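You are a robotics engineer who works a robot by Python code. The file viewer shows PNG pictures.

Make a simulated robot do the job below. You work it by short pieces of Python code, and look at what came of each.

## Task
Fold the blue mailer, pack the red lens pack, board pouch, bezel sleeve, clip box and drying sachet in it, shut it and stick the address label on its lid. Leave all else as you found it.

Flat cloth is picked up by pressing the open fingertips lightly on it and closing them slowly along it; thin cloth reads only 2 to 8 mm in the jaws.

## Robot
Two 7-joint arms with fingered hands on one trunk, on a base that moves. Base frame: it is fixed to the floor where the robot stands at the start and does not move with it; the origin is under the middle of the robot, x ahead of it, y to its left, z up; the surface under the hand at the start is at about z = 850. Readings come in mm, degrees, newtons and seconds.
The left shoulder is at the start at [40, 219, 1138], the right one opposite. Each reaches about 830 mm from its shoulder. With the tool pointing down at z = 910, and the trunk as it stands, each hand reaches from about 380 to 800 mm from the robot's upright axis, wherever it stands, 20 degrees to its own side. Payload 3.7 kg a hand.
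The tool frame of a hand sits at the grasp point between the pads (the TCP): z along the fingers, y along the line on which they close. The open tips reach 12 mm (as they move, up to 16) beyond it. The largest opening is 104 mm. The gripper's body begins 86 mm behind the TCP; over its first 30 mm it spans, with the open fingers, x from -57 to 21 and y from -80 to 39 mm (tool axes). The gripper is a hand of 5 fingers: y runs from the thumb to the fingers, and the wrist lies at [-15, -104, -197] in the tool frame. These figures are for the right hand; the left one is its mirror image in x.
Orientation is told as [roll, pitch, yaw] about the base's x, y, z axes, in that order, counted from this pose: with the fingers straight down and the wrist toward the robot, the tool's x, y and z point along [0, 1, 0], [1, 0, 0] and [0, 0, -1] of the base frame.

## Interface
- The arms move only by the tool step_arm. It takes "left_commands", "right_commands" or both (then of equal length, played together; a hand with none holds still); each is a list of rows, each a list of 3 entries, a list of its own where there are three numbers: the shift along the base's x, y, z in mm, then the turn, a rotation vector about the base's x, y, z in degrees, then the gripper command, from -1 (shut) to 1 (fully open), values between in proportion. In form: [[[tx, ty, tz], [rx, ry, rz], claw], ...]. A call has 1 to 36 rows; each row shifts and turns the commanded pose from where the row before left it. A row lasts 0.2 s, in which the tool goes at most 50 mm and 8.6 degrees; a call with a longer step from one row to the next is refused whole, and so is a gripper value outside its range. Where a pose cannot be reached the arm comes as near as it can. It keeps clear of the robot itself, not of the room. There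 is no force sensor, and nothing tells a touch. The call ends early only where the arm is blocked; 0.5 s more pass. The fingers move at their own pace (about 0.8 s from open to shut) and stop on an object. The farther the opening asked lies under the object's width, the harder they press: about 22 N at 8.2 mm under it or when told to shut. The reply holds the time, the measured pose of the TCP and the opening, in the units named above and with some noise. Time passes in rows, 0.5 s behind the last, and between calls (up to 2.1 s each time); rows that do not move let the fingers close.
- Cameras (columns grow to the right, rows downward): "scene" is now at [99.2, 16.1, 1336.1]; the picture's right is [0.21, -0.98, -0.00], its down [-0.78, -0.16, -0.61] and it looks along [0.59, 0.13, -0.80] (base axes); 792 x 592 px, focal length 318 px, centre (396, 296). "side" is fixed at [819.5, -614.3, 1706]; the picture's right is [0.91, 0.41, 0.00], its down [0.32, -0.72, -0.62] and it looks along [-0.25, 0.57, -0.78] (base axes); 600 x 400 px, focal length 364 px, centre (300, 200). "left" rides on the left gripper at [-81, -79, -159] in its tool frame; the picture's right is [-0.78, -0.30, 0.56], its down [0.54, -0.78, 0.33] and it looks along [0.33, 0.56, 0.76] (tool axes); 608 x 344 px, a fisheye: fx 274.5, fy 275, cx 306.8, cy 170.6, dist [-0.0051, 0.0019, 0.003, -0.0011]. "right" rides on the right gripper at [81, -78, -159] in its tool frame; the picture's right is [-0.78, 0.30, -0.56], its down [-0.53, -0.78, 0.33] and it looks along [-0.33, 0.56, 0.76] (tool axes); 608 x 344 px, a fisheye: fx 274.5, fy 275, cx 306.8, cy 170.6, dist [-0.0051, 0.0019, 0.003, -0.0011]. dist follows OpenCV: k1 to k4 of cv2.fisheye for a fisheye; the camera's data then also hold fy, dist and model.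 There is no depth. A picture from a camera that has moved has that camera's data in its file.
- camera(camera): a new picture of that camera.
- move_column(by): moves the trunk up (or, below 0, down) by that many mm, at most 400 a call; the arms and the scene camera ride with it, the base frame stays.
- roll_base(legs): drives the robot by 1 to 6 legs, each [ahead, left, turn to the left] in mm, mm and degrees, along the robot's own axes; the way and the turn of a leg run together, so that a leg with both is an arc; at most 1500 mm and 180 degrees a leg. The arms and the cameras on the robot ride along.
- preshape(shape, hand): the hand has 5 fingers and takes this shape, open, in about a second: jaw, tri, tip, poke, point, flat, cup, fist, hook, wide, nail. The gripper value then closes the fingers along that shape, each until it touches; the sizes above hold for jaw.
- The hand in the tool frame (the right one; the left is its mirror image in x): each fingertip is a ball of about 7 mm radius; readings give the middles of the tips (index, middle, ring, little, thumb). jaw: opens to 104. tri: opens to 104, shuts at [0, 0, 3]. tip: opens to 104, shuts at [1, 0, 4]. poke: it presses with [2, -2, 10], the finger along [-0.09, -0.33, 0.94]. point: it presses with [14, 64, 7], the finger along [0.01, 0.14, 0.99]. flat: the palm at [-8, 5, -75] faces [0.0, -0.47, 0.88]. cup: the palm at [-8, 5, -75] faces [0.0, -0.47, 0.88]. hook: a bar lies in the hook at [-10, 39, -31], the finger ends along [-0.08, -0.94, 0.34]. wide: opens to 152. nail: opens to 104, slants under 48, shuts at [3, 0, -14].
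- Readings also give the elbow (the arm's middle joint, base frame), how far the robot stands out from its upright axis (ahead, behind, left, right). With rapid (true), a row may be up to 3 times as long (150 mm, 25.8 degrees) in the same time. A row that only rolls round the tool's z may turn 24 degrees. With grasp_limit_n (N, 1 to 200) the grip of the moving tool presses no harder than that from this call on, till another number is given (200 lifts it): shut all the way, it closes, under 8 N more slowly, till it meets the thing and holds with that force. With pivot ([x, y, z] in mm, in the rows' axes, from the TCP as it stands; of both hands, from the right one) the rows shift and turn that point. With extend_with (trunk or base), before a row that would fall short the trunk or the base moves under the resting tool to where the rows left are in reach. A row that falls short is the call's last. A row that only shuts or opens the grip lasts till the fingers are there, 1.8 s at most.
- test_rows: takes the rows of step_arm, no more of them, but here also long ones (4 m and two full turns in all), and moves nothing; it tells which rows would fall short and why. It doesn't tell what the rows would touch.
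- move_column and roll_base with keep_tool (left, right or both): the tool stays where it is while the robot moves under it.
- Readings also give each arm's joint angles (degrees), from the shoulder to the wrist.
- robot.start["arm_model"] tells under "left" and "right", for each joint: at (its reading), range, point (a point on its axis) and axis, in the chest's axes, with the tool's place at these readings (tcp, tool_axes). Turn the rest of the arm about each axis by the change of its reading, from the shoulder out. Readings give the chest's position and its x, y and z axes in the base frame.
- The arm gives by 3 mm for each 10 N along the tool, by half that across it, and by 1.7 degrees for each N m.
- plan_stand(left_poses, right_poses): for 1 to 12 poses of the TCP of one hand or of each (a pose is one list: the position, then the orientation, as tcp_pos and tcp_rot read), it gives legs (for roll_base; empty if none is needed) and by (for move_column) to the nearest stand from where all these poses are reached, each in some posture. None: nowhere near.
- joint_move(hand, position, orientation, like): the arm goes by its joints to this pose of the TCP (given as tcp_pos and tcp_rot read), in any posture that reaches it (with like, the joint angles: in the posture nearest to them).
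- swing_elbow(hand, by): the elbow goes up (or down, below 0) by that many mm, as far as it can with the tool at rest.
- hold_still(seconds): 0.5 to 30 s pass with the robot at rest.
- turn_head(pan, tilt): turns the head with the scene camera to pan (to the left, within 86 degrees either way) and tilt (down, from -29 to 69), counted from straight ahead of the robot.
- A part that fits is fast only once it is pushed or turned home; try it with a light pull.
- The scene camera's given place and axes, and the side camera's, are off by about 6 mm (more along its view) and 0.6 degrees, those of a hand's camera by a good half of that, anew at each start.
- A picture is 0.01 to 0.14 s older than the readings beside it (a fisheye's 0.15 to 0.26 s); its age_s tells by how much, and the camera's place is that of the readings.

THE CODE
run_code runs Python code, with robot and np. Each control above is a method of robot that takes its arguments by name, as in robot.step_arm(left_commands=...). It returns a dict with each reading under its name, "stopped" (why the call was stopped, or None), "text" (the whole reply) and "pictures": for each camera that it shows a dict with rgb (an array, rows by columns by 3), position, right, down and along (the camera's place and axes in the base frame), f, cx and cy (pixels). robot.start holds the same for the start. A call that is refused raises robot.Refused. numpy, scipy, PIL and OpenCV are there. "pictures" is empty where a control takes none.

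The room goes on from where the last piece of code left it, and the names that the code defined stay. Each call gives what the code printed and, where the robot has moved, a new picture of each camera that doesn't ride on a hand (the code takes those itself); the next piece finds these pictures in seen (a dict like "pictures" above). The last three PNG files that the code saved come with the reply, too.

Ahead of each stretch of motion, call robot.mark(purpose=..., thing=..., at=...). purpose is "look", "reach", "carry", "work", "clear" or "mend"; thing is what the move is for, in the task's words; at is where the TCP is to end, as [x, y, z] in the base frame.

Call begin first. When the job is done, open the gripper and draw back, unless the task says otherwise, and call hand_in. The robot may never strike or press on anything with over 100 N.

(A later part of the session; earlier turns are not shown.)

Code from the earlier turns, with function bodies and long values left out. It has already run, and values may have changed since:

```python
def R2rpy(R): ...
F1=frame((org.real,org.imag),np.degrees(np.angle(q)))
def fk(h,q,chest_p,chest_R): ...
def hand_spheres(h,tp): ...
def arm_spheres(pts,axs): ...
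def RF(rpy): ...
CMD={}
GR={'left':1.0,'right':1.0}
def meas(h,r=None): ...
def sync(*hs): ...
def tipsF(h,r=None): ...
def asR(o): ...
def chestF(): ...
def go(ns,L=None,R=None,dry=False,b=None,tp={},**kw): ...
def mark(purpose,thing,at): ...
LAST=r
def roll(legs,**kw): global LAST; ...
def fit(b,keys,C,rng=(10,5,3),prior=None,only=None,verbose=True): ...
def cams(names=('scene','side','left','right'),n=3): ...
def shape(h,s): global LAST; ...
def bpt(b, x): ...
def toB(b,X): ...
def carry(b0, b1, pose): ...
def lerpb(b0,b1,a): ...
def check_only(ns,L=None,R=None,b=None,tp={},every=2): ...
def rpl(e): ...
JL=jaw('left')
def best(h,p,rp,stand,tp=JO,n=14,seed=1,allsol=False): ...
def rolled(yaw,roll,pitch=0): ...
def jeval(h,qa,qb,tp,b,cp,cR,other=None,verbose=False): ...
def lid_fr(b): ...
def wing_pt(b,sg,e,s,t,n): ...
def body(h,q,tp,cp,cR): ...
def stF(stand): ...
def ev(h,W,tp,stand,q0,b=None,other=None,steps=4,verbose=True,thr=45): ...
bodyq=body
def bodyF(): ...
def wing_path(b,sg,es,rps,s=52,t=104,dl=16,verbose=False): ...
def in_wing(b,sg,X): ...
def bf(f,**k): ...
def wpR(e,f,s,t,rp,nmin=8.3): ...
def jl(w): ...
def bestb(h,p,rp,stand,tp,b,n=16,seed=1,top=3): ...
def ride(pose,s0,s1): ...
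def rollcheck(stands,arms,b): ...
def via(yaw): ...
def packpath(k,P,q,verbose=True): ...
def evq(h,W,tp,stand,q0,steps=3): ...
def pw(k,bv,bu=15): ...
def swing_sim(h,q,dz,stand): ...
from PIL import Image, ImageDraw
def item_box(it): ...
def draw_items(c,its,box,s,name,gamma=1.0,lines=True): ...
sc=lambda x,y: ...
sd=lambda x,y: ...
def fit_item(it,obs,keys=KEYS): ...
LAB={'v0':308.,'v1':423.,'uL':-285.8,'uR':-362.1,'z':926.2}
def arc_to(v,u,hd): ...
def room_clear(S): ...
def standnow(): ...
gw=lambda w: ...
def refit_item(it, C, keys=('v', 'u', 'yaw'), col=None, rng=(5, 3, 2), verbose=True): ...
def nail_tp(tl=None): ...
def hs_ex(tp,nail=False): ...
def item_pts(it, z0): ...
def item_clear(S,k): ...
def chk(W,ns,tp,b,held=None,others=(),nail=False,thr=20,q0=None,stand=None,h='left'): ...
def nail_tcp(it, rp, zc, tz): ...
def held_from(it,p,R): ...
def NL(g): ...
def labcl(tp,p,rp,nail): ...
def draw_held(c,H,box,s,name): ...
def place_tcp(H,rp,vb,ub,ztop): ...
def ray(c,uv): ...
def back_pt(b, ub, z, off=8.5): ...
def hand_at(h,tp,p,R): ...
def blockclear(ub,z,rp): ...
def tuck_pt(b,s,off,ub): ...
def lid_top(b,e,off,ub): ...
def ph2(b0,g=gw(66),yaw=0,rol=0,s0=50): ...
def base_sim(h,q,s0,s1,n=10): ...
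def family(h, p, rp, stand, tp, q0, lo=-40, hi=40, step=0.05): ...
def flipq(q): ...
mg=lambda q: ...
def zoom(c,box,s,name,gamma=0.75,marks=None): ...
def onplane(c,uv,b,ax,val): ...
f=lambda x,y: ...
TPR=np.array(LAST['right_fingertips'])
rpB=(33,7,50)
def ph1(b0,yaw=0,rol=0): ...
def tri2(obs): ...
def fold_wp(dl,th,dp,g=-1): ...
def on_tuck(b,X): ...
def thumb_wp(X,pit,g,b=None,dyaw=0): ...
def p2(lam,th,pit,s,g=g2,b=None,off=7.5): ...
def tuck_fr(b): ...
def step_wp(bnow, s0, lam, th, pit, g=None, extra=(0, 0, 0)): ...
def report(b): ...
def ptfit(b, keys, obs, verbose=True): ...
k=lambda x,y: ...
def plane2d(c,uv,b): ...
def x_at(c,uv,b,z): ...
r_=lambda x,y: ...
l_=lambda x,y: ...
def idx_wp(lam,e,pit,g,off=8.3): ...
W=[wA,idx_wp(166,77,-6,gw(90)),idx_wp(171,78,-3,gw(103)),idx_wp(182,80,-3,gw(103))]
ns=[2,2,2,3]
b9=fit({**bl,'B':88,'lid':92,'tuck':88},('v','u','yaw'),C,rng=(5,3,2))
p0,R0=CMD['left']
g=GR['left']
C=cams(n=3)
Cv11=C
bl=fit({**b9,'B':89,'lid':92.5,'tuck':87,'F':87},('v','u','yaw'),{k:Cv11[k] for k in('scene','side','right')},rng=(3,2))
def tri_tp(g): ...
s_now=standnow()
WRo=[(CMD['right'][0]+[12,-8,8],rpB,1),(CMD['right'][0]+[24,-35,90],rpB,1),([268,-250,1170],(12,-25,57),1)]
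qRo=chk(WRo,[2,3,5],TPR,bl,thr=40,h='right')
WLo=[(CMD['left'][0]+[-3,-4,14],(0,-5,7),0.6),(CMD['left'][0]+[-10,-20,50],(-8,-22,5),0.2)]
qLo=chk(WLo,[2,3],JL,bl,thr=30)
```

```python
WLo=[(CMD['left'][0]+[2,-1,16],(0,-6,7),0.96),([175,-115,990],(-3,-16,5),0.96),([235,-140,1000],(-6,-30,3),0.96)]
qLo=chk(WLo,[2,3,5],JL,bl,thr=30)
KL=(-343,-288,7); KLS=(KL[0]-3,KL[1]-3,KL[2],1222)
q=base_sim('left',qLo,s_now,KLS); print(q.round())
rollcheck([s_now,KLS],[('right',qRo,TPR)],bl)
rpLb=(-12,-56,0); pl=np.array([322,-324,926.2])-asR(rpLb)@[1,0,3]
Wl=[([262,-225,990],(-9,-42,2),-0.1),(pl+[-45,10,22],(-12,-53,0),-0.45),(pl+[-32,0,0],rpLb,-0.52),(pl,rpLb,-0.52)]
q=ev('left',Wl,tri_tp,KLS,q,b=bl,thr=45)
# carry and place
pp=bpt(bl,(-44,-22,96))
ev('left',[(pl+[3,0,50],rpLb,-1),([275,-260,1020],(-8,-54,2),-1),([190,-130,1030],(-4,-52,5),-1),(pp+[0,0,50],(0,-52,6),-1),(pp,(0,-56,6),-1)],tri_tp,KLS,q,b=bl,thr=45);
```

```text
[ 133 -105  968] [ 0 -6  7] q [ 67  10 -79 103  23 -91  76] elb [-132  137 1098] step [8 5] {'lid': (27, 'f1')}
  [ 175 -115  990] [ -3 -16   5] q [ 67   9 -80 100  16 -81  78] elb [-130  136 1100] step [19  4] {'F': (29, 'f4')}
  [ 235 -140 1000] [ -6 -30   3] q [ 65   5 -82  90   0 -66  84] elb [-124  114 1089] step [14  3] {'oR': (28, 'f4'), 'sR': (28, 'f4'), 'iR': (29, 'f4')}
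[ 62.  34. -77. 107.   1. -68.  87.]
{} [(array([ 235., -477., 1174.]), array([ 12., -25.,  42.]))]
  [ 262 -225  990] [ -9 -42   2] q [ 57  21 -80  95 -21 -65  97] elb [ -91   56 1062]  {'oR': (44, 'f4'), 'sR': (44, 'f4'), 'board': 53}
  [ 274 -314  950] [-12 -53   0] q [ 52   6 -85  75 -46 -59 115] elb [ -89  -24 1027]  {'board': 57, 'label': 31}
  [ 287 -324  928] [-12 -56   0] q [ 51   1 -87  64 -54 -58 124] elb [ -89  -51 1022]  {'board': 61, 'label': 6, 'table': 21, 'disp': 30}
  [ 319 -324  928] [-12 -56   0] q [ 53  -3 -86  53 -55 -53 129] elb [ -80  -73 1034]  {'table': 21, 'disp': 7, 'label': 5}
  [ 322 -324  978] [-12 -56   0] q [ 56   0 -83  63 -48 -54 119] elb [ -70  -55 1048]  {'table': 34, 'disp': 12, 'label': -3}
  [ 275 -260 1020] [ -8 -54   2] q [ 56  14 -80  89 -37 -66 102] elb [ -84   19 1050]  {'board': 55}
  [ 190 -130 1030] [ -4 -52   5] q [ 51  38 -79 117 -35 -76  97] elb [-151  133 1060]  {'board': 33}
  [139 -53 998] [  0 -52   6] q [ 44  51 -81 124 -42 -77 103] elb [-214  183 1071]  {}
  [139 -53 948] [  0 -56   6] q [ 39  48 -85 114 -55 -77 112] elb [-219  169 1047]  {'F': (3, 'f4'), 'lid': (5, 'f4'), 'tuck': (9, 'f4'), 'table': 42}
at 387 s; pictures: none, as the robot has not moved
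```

```python
mark('clear','mailer rear wall',WRo[-1][0])
go([2,3,5],R=WRo)
C=cams(('scene','side','left','right'),n=3)
zoom(C['left'],(150,60,500,344),4,'a.png'); zoom(C['right'],(40,120,260,330),5,'b.png')
```

```text
t=389.6 stopped=None
 left: F [ 130.7 -104.7  953.7] rpy [-0.1 -3.2  7.3] open 103.2 jaw elb [-138.  146. 1099.] q [ 67  12 -78 101  31 -85  68]
 right: F [ 268.9 -251.4 1170.9] rpy [  9.2 -29.2  63.9] open 95.9 point elb [  -2. -624. 1292.] q [ 122   66 -121   91  -29   35  134]
 robot F [-344. -219.] hd 22.2 chest z 1220.0
 right joints allow a turn about the tool's z of: [20.0, -100.0]
 dev {'left': [-0.7, -0.3, 1.6], 'right': [0.9, -1.4, 0.9]}
at 390 s; pictures: scene, side, a.png, b.png
```

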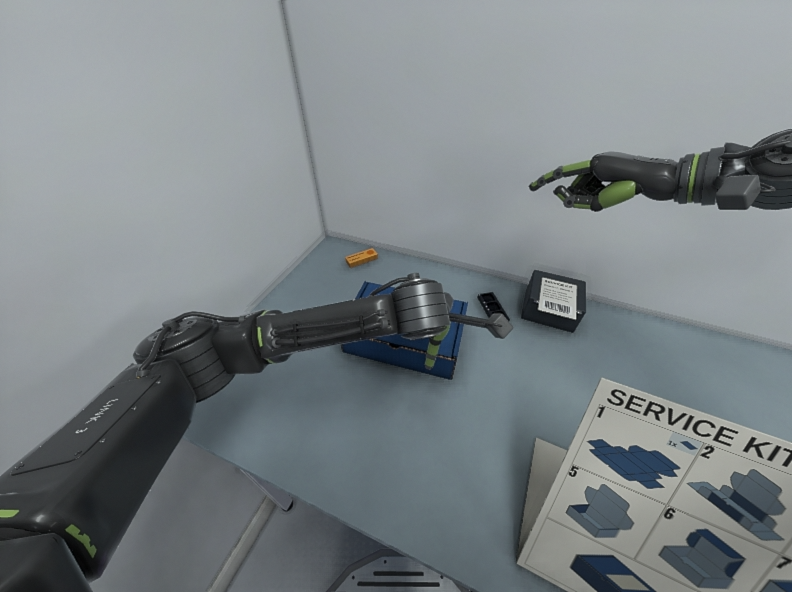

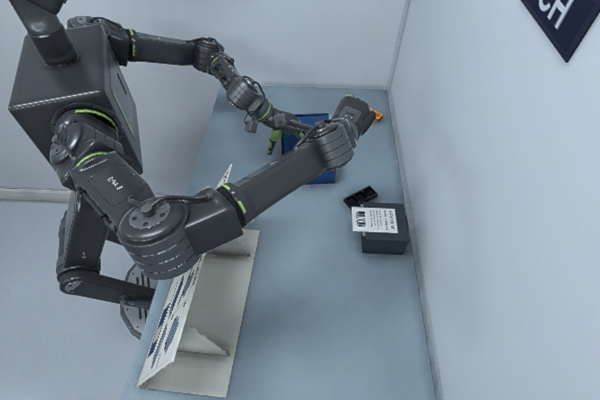

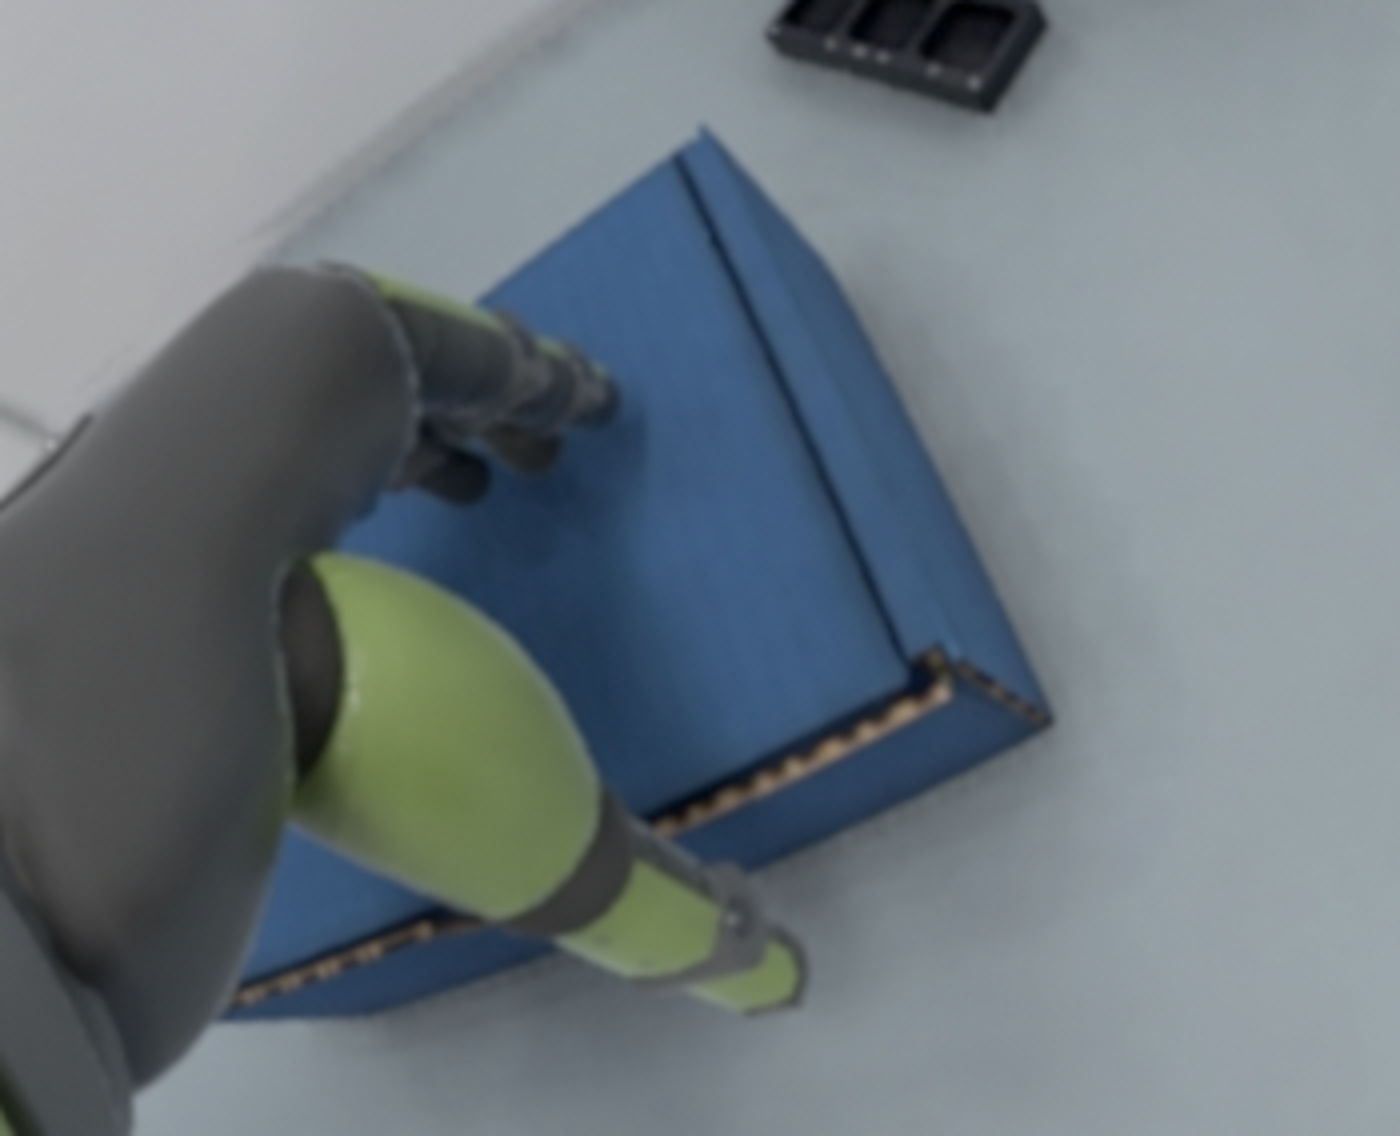

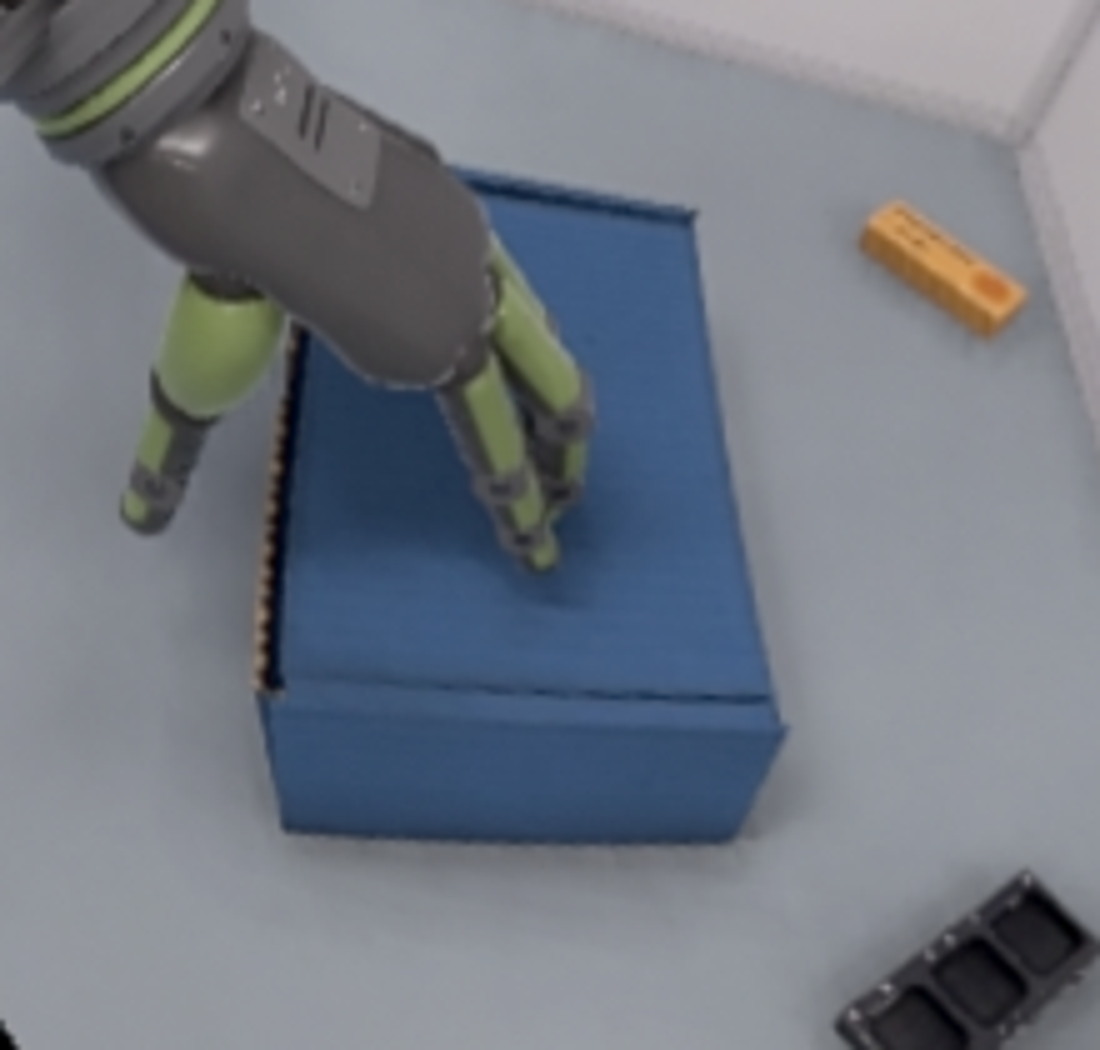

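```python
import inspect
C=cams(('scene','side','left'))
Image.fromarray(C['scene']['rgb'].astype(np.uint8)).save('a.png')
Image.fromarray(C['side']['rgb'].astype(np.uint8)).resize((1200,800),Image.BICUBIC).save('b.png')
```

```text
at 390 s; pictures: a.png, b.png
```

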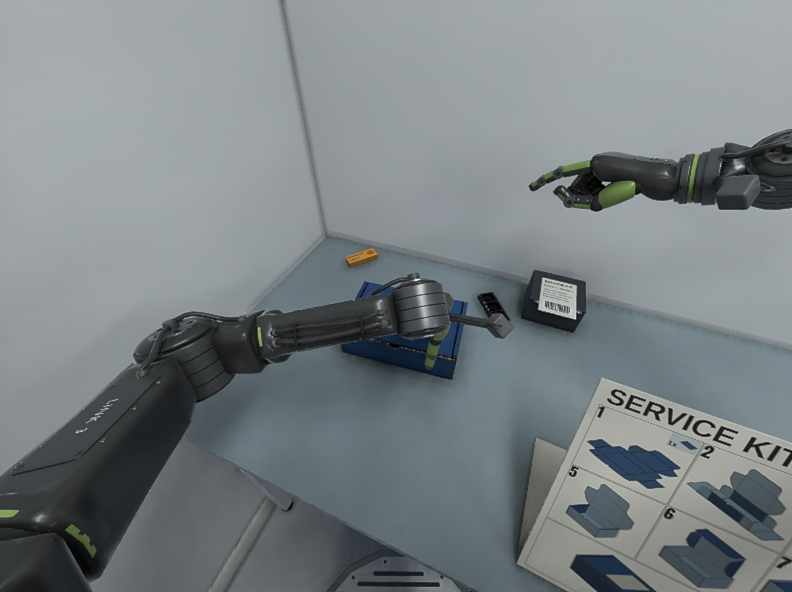

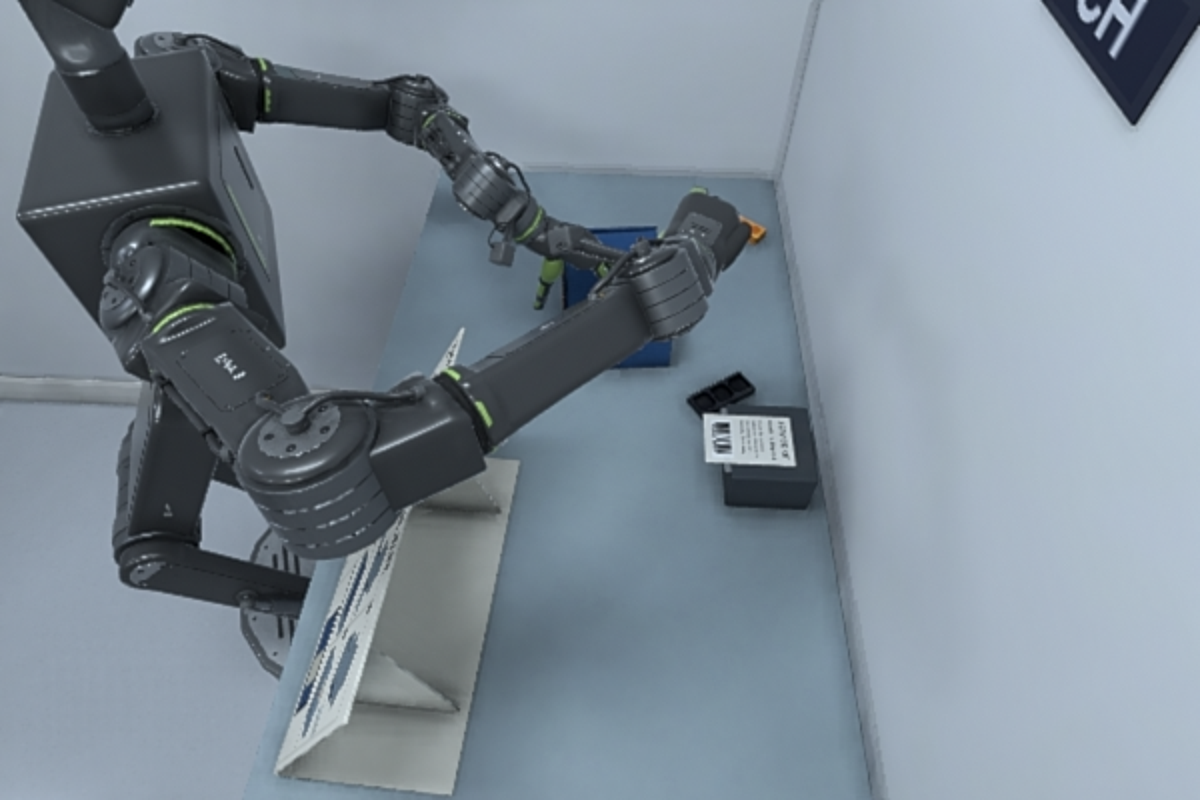

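```python
sync('right')
qL=np.array(LAST['left_joint angles'],float); qR=np.array(LAST['right_joint angles'],float)
s0=standnow(); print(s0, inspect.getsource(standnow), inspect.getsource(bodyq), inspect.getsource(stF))
cp,cR=stF(s0); SR,_,_=bodyq('right',qR,TPR,cp,cR)
q1=ev('left',WLo,JL,s0,qL,b=bl,other=SR)
KLs=tuple(KL)+tuple(s0[3:])
q2=base_sim('left',q1,s0,KLs); print(q2.round())
cp,cR=stF(KLs); SR2,_,_=bodyq('right',qR,TPR,cp,cR); print(fk('right',qR,cp,cR)[0].round())
rollcheck([s0,KLs],[('right',qR,TPR)],bl)
q3=ev('left',Wl,tri_tp,KLs,q2,b=bl,other=SR2)
```

```text
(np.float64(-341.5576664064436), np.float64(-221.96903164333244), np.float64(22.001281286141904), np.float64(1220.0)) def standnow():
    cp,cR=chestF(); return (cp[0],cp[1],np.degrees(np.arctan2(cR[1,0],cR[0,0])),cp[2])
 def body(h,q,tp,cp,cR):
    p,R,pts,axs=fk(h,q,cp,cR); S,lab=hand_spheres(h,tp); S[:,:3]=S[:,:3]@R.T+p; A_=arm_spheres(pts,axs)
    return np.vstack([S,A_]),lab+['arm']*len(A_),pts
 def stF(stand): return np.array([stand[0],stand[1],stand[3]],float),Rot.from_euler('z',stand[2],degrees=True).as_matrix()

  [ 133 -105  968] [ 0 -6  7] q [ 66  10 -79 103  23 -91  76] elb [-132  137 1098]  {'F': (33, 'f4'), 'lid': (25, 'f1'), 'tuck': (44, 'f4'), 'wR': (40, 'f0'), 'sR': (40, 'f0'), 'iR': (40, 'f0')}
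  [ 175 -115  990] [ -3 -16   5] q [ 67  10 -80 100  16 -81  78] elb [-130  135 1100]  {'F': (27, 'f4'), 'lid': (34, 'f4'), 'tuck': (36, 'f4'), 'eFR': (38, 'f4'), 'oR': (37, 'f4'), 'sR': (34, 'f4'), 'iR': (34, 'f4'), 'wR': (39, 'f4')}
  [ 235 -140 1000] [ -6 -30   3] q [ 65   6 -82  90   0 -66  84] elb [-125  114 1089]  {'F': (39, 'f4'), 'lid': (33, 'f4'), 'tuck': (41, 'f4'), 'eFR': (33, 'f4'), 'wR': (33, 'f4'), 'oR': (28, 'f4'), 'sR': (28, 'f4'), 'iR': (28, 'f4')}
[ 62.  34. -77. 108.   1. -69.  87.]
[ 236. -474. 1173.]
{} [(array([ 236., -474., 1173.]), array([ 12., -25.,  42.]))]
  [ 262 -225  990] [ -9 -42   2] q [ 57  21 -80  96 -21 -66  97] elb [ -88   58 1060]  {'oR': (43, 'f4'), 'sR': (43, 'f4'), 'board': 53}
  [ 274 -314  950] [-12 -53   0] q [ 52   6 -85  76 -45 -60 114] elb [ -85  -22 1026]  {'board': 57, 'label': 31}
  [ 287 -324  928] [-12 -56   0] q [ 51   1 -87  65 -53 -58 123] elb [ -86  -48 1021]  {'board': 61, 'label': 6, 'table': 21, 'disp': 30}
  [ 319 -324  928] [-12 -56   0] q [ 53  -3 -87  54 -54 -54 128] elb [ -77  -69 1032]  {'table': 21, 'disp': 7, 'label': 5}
at 390 s; pictures: none, as the robot has not moved
```

```python
mark('reach','address label',pl)
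go([2,3,5],L=WLo)
shape('left','tri')
r=roll([arc_to(*KL)],keep_tool='left')
print(standnow(), CMD['left'][0])
```

```text
t=392.8 stopped=None
 left: F [ 235.4 -140.4 1002.1] rpy [-10.1 -32.2  11.6] open 103.1 jaw elb [-129.  113. 1089.] q [ 65   6 -81  91  -1 -67  84]
 right: F [ 269.2 -251.9 1171. ] rpy [  9.1 -29.3  64. ] open 95.9 point elb [  -3. -624. 1292.] q [ 122   66 -121   91  -29   35  134]
 robot F [-344. -219.] hd 22.2 chest z 1221.8
 left joints allow a turn about the tool's z of: [160.0, -70.0]
 dev {'left': [0.4, -0.4, 2.1], 'right': [0.2, -0.5, 0.1]}
left tri [[-9.6, 58.0, 2.5], [8.9, 58.9, 4.0], [25.1, -7.2, -49.8], [36.4, -9.2, -55.6], [0.5, -58.8, 2.1]] None
t=396.8 stopped=None
 left: F [ 234.  -138.4 1002.4] rpy [-10.1 -32.1  11.5] open 98.0 tri elb [-110.  128. 1098.] q [ 62  35 -77 109   0 -70  87]
 right: F [ 239.5 -479.5 1170.8] rpy [  9.1 -29.3  48.6] open 95.9 point elb [-119. -769. 1290.] q [ 122   66 -121   91  -29   35  133]
 robot F [-347. -288.] hd 7.0 chest z 1220.8
(np.float64(-341.58867181969765), np.float64(-292.25771521803284), np.float64(6.8032415673658), np.float64(1220.8)) [ 235. -140. 1000.]
at 397 s; pictures: scene, side
```

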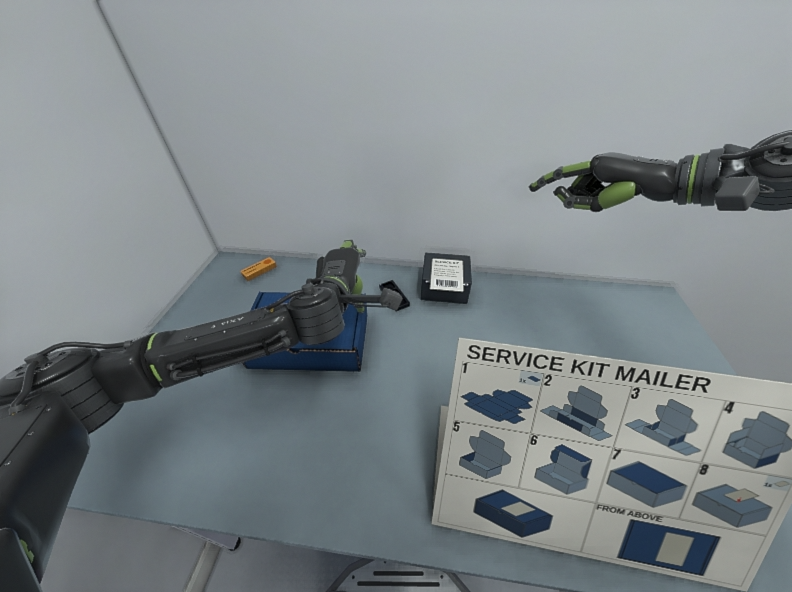

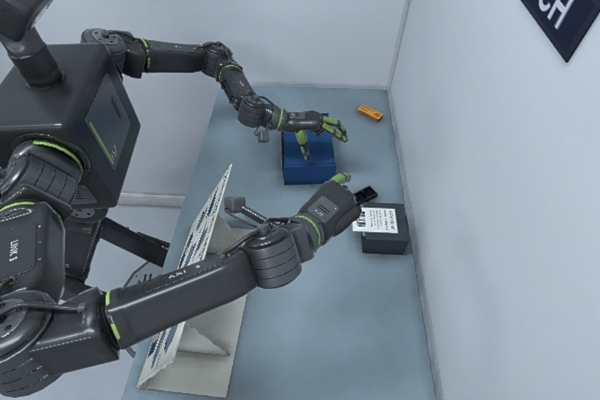

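```python
print(R0 if 'R0' in globals() else None); print(F1)
cp,cR=chestF()
for h in ('left','right'):
    p,R,_,_=fk(h,np.array(LAST[h+'_joint angles']),cp,cR); print(h,p.round(1),R.round(3),R2rpy(R).round(1)); print(meas(h)[1].round(3)); print(CMD[h][1].round(3), LAST[h+'_tcp_rot'])
```

```text
[[-0.12186934  0.9911859   0.05194585]
 [ 0.99254615  0.12170233  0.00637815]
 [ 0.          0.05233596 -0.99862953]]
(array([313.21375786, 138.26491589,   0.        ]), array([[ 0.93171099, -0.36320054,  0.        ],
       [ 0.36320054,  0.93171099,  0.        ],
       [ 0.        ,  0.        ,  1.        ]]))
left [ 231.7 -140.5 1002.9] [[-0.106  0.829  0.549]
 [ 0.983  0.17  -0.068]
 [-0.149  0.533 -0.833]] [ -5.9 -30.2   3. ]
[[-0.205  0.781  0.589]
 [ 0.955  0.291 -0.052]
 [-0.212  0.552 -0.806]]
[[-0.105  0.831  0.546]
 [ 0.983  0.17  -0.07 ]
 [-0.151  0.53  -0.835]] [-10.1, -32.1, 32.8]
right [ 237.  -481.1 1171.4] [[-0.793  0.574  0.203]
 [ 0.594  0.656  0.466]
 [ 0.134  0.49  -0.861]] [ 11.9 -25.1  41.7]
[[-0.856  0.465  0.226]
 [ 0.511  0.696  0.504]
 [ 0.077  0.547 -0.834]]
[[-0.856  0.465  0.226]
 [ 0.511  0.696  0.504]
 [ 0.077  0.547 -0.834]] [9.1, -29.3, 69.9]
at 397 s; pictures: none, as the robot has not moved
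```

```python
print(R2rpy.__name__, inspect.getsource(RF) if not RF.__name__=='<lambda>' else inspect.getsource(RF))
Rwrong=asR(rpLb)
R0=np.array([[0,1,0],[1,0,0],[0,0,-1.]])
print('what was simulated',R2rpy(Rwrong).round(1))
sync(); print({h:(CMD[h][0].round(1),R2rpy(CMD[h][1]).round(1)) for h in CMD})
cp,cR=chestF()
for h in ('left','right'):
    p,R,_,_=fk(h,np.array(LAST[h+'_joint angles']),cp,cR); print(h,p.round(1),R2rpy(R).round(1))
qL=np.array(LAST['left_joint angles'],float); qR=np.array(LAST['right_joint angles'],float)
s0=standnow(); SR,_,_=bodyq('right',qR,TPR,cp,cR)
for ro,pi in [(-12,-56),(-20,-56),(-20,-59),(-28,-56),(-28,-60)]:
    print(ro,pi)
    W=[([262,-225,990],(ro*0.5-5,-43,6),-0.1),(pl+[-45,10,22],(ro,pi+3,0),-0.45),(pl+[-32,0,0],(ro,pi,0),-0.52),(pl,(ro,pi,0),-0.52)]
    ev('left',W,tri_tp,s0,qL,b=bl,other=SR)
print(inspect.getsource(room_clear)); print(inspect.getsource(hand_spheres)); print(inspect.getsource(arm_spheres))
print({k:(v['range']) for k,v in enumerate(robot.start['arm_model']['left']['joints'])} if 'joints' in robot.start['arm_model']['left'] else robot.start['arm_model']['left'])
```

```text
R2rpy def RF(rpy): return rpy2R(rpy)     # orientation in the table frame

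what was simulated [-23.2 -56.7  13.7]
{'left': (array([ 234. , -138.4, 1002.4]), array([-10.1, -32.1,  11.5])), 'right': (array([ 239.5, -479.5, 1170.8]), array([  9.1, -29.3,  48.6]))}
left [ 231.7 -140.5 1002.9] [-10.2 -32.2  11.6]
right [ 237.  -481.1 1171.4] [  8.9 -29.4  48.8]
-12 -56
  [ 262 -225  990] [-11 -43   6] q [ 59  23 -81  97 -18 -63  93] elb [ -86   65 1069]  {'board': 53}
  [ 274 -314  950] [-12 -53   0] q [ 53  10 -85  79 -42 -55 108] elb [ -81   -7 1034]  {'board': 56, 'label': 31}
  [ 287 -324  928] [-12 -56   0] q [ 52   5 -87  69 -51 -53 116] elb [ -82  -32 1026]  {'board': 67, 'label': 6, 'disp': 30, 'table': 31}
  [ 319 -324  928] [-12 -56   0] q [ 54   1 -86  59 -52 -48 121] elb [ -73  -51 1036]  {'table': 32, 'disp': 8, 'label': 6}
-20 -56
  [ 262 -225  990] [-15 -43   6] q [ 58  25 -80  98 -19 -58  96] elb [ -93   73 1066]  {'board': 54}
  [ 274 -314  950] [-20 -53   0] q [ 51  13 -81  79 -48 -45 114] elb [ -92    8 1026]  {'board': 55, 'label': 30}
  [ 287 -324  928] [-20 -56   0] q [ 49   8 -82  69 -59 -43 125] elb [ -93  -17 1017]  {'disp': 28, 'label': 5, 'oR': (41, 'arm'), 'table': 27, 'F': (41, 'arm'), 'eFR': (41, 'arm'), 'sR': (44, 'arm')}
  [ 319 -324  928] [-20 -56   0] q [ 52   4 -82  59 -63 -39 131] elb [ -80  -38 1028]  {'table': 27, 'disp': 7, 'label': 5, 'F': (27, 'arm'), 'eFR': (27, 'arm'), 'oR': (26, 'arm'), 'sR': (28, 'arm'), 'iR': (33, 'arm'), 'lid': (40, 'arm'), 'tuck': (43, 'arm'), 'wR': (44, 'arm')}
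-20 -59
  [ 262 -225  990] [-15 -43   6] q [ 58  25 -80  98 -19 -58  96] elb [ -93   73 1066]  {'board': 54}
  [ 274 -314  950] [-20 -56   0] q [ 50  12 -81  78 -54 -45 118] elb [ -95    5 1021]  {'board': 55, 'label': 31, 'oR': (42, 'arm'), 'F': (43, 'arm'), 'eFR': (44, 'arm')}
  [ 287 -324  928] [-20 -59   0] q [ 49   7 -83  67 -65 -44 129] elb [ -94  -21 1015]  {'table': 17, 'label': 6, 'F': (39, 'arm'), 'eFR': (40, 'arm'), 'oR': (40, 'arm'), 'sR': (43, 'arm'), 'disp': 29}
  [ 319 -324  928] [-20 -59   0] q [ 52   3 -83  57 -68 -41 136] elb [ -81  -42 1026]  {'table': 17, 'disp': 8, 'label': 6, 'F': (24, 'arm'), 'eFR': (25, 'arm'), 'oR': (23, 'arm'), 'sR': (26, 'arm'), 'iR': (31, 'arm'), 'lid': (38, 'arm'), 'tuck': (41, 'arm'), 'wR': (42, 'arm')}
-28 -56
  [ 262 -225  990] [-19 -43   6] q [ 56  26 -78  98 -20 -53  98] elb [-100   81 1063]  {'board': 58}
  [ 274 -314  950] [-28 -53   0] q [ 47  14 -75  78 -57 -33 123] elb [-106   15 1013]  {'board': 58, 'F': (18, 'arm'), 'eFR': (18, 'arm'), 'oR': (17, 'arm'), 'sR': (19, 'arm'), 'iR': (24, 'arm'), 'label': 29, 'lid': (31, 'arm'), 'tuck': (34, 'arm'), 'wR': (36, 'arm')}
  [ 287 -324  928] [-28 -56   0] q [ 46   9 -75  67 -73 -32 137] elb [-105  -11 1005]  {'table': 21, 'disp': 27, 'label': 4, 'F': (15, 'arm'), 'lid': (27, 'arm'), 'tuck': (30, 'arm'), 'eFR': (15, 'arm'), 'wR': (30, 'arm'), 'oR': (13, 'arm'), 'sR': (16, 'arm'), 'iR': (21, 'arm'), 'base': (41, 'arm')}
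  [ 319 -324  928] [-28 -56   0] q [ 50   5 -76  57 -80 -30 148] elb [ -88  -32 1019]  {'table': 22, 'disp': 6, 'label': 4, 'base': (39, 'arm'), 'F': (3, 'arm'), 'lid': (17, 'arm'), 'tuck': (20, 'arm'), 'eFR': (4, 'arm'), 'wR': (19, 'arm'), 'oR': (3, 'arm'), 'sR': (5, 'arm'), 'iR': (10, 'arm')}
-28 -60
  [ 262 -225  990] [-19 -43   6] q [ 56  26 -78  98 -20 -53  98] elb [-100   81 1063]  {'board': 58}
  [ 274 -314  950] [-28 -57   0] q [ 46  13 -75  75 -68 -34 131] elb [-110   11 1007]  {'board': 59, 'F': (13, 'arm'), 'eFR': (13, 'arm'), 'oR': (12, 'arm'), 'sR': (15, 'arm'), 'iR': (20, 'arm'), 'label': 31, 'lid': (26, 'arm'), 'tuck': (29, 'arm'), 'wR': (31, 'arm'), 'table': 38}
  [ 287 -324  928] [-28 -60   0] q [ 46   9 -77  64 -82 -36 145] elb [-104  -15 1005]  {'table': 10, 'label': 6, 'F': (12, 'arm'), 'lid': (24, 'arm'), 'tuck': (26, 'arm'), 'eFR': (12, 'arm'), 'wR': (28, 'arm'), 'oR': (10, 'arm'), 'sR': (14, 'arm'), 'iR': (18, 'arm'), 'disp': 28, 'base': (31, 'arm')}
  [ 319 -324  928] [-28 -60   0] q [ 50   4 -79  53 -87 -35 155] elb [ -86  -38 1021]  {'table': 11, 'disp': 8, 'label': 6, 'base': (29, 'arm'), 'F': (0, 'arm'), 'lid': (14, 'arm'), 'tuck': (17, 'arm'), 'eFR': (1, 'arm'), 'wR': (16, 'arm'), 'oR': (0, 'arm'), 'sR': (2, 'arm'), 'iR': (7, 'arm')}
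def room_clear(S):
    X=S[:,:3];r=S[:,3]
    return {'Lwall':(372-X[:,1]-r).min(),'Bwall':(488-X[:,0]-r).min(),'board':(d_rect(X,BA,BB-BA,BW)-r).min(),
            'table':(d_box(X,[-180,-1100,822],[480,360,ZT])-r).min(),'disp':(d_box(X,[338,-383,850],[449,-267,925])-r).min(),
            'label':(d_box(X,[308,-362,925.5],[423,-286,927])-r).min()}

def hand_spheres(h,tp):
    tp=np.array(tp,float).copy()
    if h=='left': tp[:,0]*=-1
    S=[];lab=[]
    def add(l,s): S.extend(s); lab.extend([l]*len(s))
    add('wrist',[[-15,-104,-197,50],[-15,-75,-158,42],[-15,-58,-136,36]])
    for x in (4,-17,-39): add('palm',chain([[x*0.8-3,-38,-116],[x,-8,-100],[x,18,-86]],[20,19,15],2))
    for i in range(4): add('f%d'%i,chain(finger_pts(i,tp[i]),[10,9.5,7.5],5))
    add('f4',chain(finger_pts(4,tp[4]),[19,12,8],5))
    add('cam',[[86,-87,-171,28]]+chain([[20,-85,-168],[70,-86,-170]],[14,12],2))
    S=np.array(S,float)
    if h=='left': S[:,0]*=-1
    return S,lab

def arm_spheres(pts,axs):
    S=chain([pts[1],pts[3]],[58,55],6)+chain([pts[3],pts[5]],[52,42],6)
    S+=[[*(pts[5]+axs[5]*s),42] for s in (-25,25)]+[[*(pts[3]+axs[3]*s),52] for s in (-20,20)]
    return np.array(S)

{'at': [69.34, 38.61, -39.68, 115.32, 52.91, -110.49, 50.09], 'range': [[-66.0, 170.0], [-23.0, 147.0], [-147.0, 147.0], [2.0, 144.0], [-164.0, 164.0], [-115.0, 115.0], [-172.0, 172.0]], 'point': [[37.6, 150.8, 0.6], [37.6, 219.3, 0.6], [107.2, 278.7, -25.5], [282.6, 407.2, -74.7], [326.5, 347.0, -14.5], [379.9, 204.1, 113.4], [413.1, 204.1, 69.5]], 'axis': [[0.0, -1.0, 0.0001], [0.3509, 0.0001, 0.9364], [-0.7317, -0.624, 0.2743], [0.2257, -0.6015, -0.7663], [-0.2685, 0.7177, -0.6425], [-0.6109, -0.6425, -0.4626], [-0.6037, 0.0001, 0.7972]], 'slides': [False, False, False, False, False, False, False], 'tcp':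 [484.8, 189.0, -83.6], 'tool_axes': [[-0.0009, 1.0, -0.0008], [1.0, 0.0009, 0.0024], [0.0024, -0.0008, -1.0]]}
at 397 s; pictures: none, as the robot has not moved
```

```python
C=cams(('scene','side','left'))
LC=[np.array([v,u,LAB['z']]) for v,u in [(LAB['v0'],LAB['uL']),(LAB['v0'],LAB['uR']),(LAB['v1'],LAB['uR']),(LAB['v1'],LAB['uL'])]]
a=zoom(C['scene'],(405,240,495,315),9,'a.png',marks=LC)
b_=zoom(C['side'],(335,185,425,260),9,'b.png',marks=LC)
zoom(C['left'],(0,0,608,344),2,'c.png',marks=LC)
```

```text
at 397 s; pictures: a.png, b.png, c.png
```

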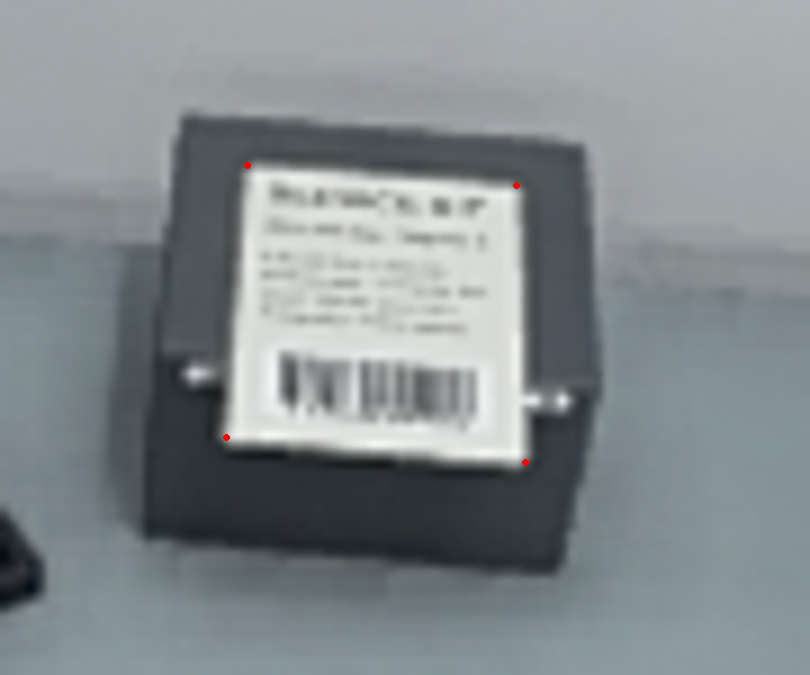

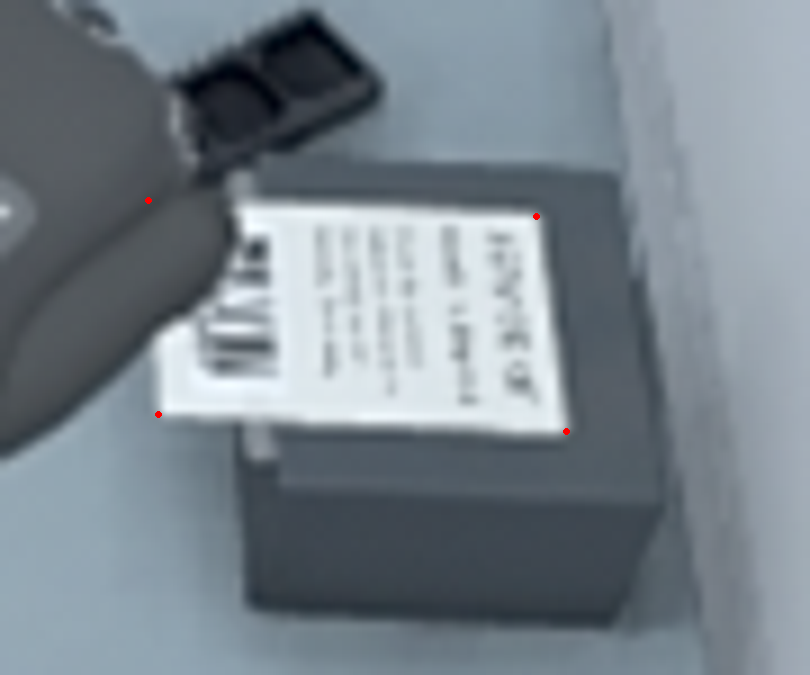

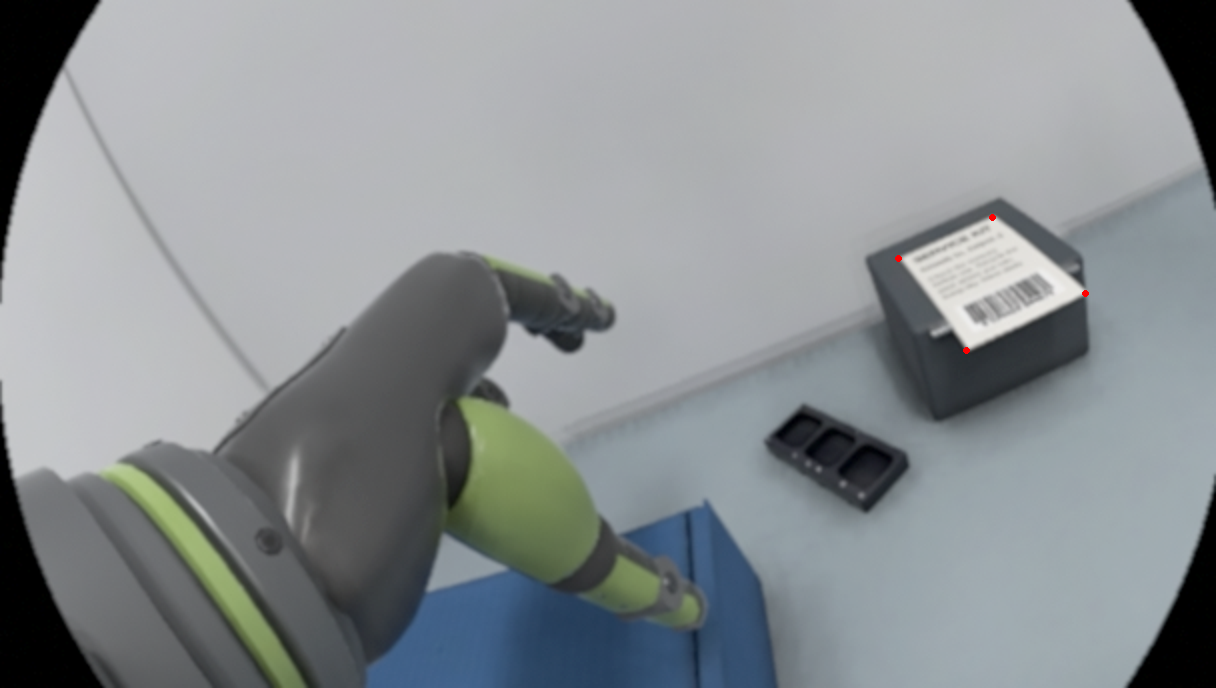

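```python
rpLb=(-11,-57,0)
Wl=[([262,-225,990],(-11,-43,6),-0.1),(pl+[-45,10,22],(-11,-54,0),-0.45),(pl+[-32,0,0],rpLb,-0.5)]
chk(Wl,[4,4,3],tri_tp,bl,thr=30)
mark('reach','address label',pl)
go([4,4,3],L=Wl)
print(tipsF('left').round(1), LAST['left_fingertips'])
C=cams(('scene','side','left'))
T=list(tipsF('left')[[0,1,4]])
zoom(C['left'],(150,40,500,300),3.5,'c.png',marks=LC+T)
zoom(C['scene'],(385,240,495,335),8,'a.png',marks=LC+T)
```

```text
[ 262 -225  990] [-11 -43   6] q [ 59  23 -81  97 -18 -63  93] elb [ -86   65 1069] step [23  3] {'board': 53}
  [ 274 -314  950] [-11 -54   0] q [ 53   9 -86  79 -43 -56 108] elb [ -81  -10 1033] step [30  3] {}
  [ 287 -324  928] [-11 -57   0] q [ 52   5 -87  68 -52 -54 117] elb [ -82  -35 1026] step [10  1] {'label': 7, 'table': 28, 'disp': 30}
t=399.4 stopped=None
 left: F [ 287.4 -326.2  925.5] rpy [-10.8 -56.9  -0.2] open 26.3 tri elb [ -83.  -33. 1025.] q [ 52   5 -87  69 -52 -55 116]
 right: F [ 239.7 -479.7 1170.8] rpy [  9.1 -29.3  48.6] open 95.9 point elb [-119. -769. 1290.] q [ 122   66 -121   91  -29   35  134]
 robot F [-347. -288.] hd 7.0 chest z 1221.2
 left joints allow a turn about the tool's z of: [330.0, -60.0]
 dev {'left': [0.0, -1.9, -2.4], 'right': [0.2, -0.2, 0.0]}
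[[ 299.7 -336.7  941.3]
 [ 303.3 -318.1  938.4]
 [ 241.3 -290.6  947.7]
 [ 238.5 -277.9  948.6]
 [ 279.3 -327.1  907. ]] [[-9.9, 20.0, 3.6], [9.2, 19.5, 4.6], [25.3, -6.6, -56.6], [37.2, -7.5, -61.8], [-0.3, -20.0, 3.4]]
at 399 s; pictures: scene, side, c.png, a.png
```

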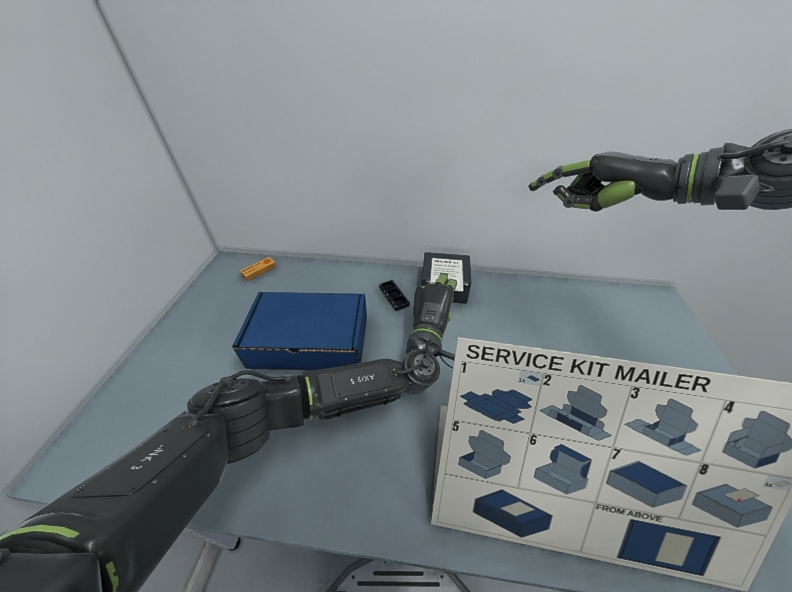

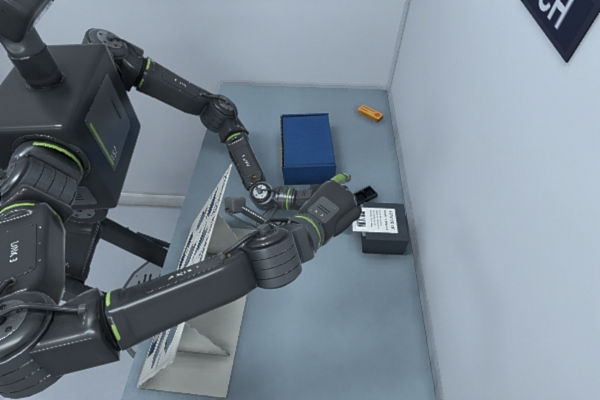

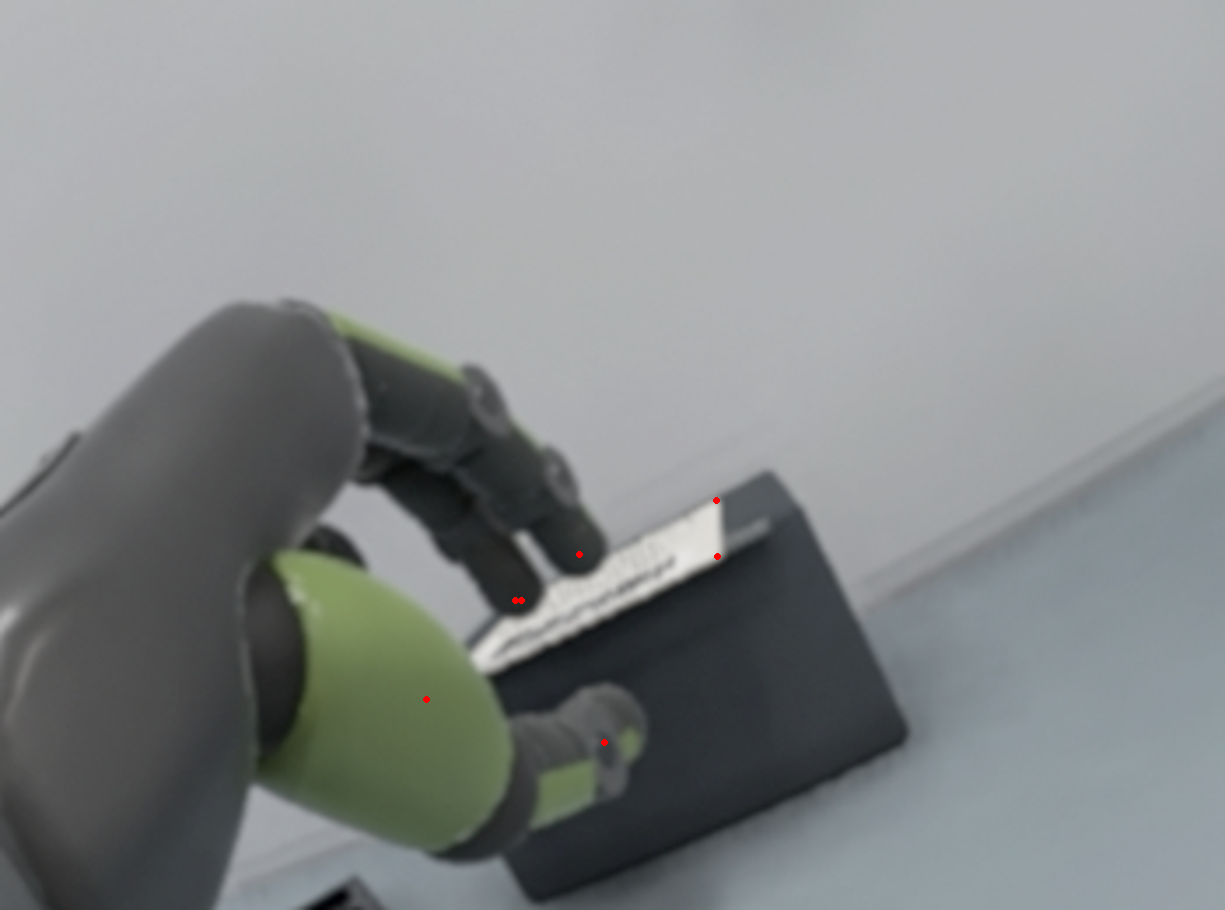

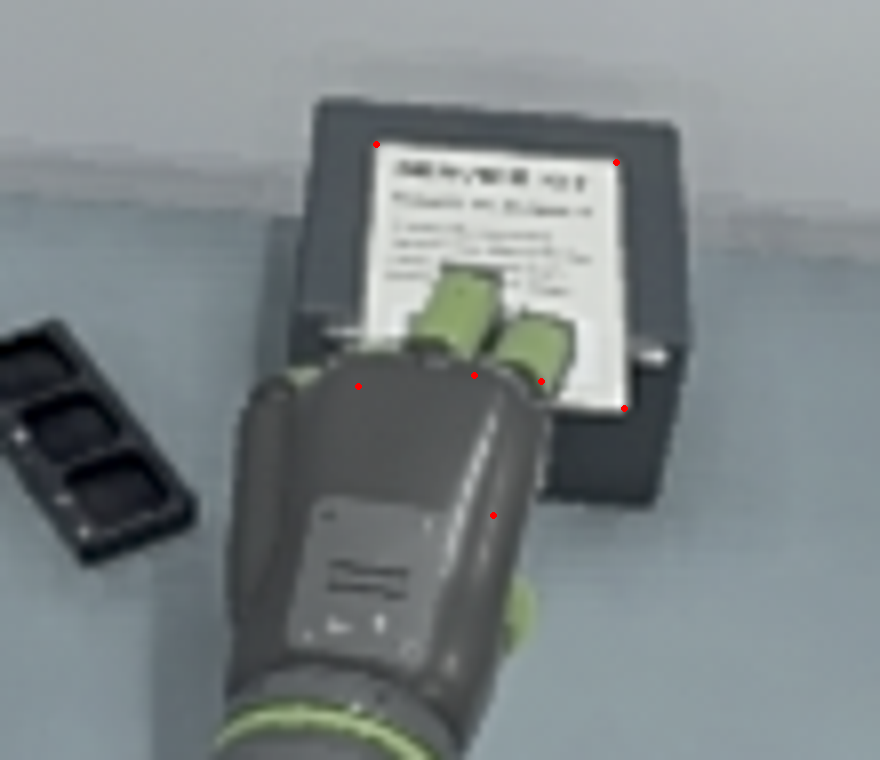

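```python
print(bl)
C=cams(('scene','side'),5)
zoom(C['scene'],(220,280,380,380),7,'a.png')
zoom(C['side'],(265,100,355,195),9,'b.png')
zoom(C['scene'],(590,440,790,592),5,'c.png')
```

```text
{'v': 180.1, 'u': -26.8, 'yaw': 6.0, 'eBL': 90, 'eBR': 90, 'B': 89, 'lid': 92.5, 'F': 87, 'eFR': 90, 'oR': 90, 'iR': 180, 'eFL': 90, 'oL': 88.5, 'iL': 180, 'wL': 84.5, 'wR': 86, 'tuck': 87, 'e': 2.6}
at 399 s; pictures: a.png, b.png, c.png
```

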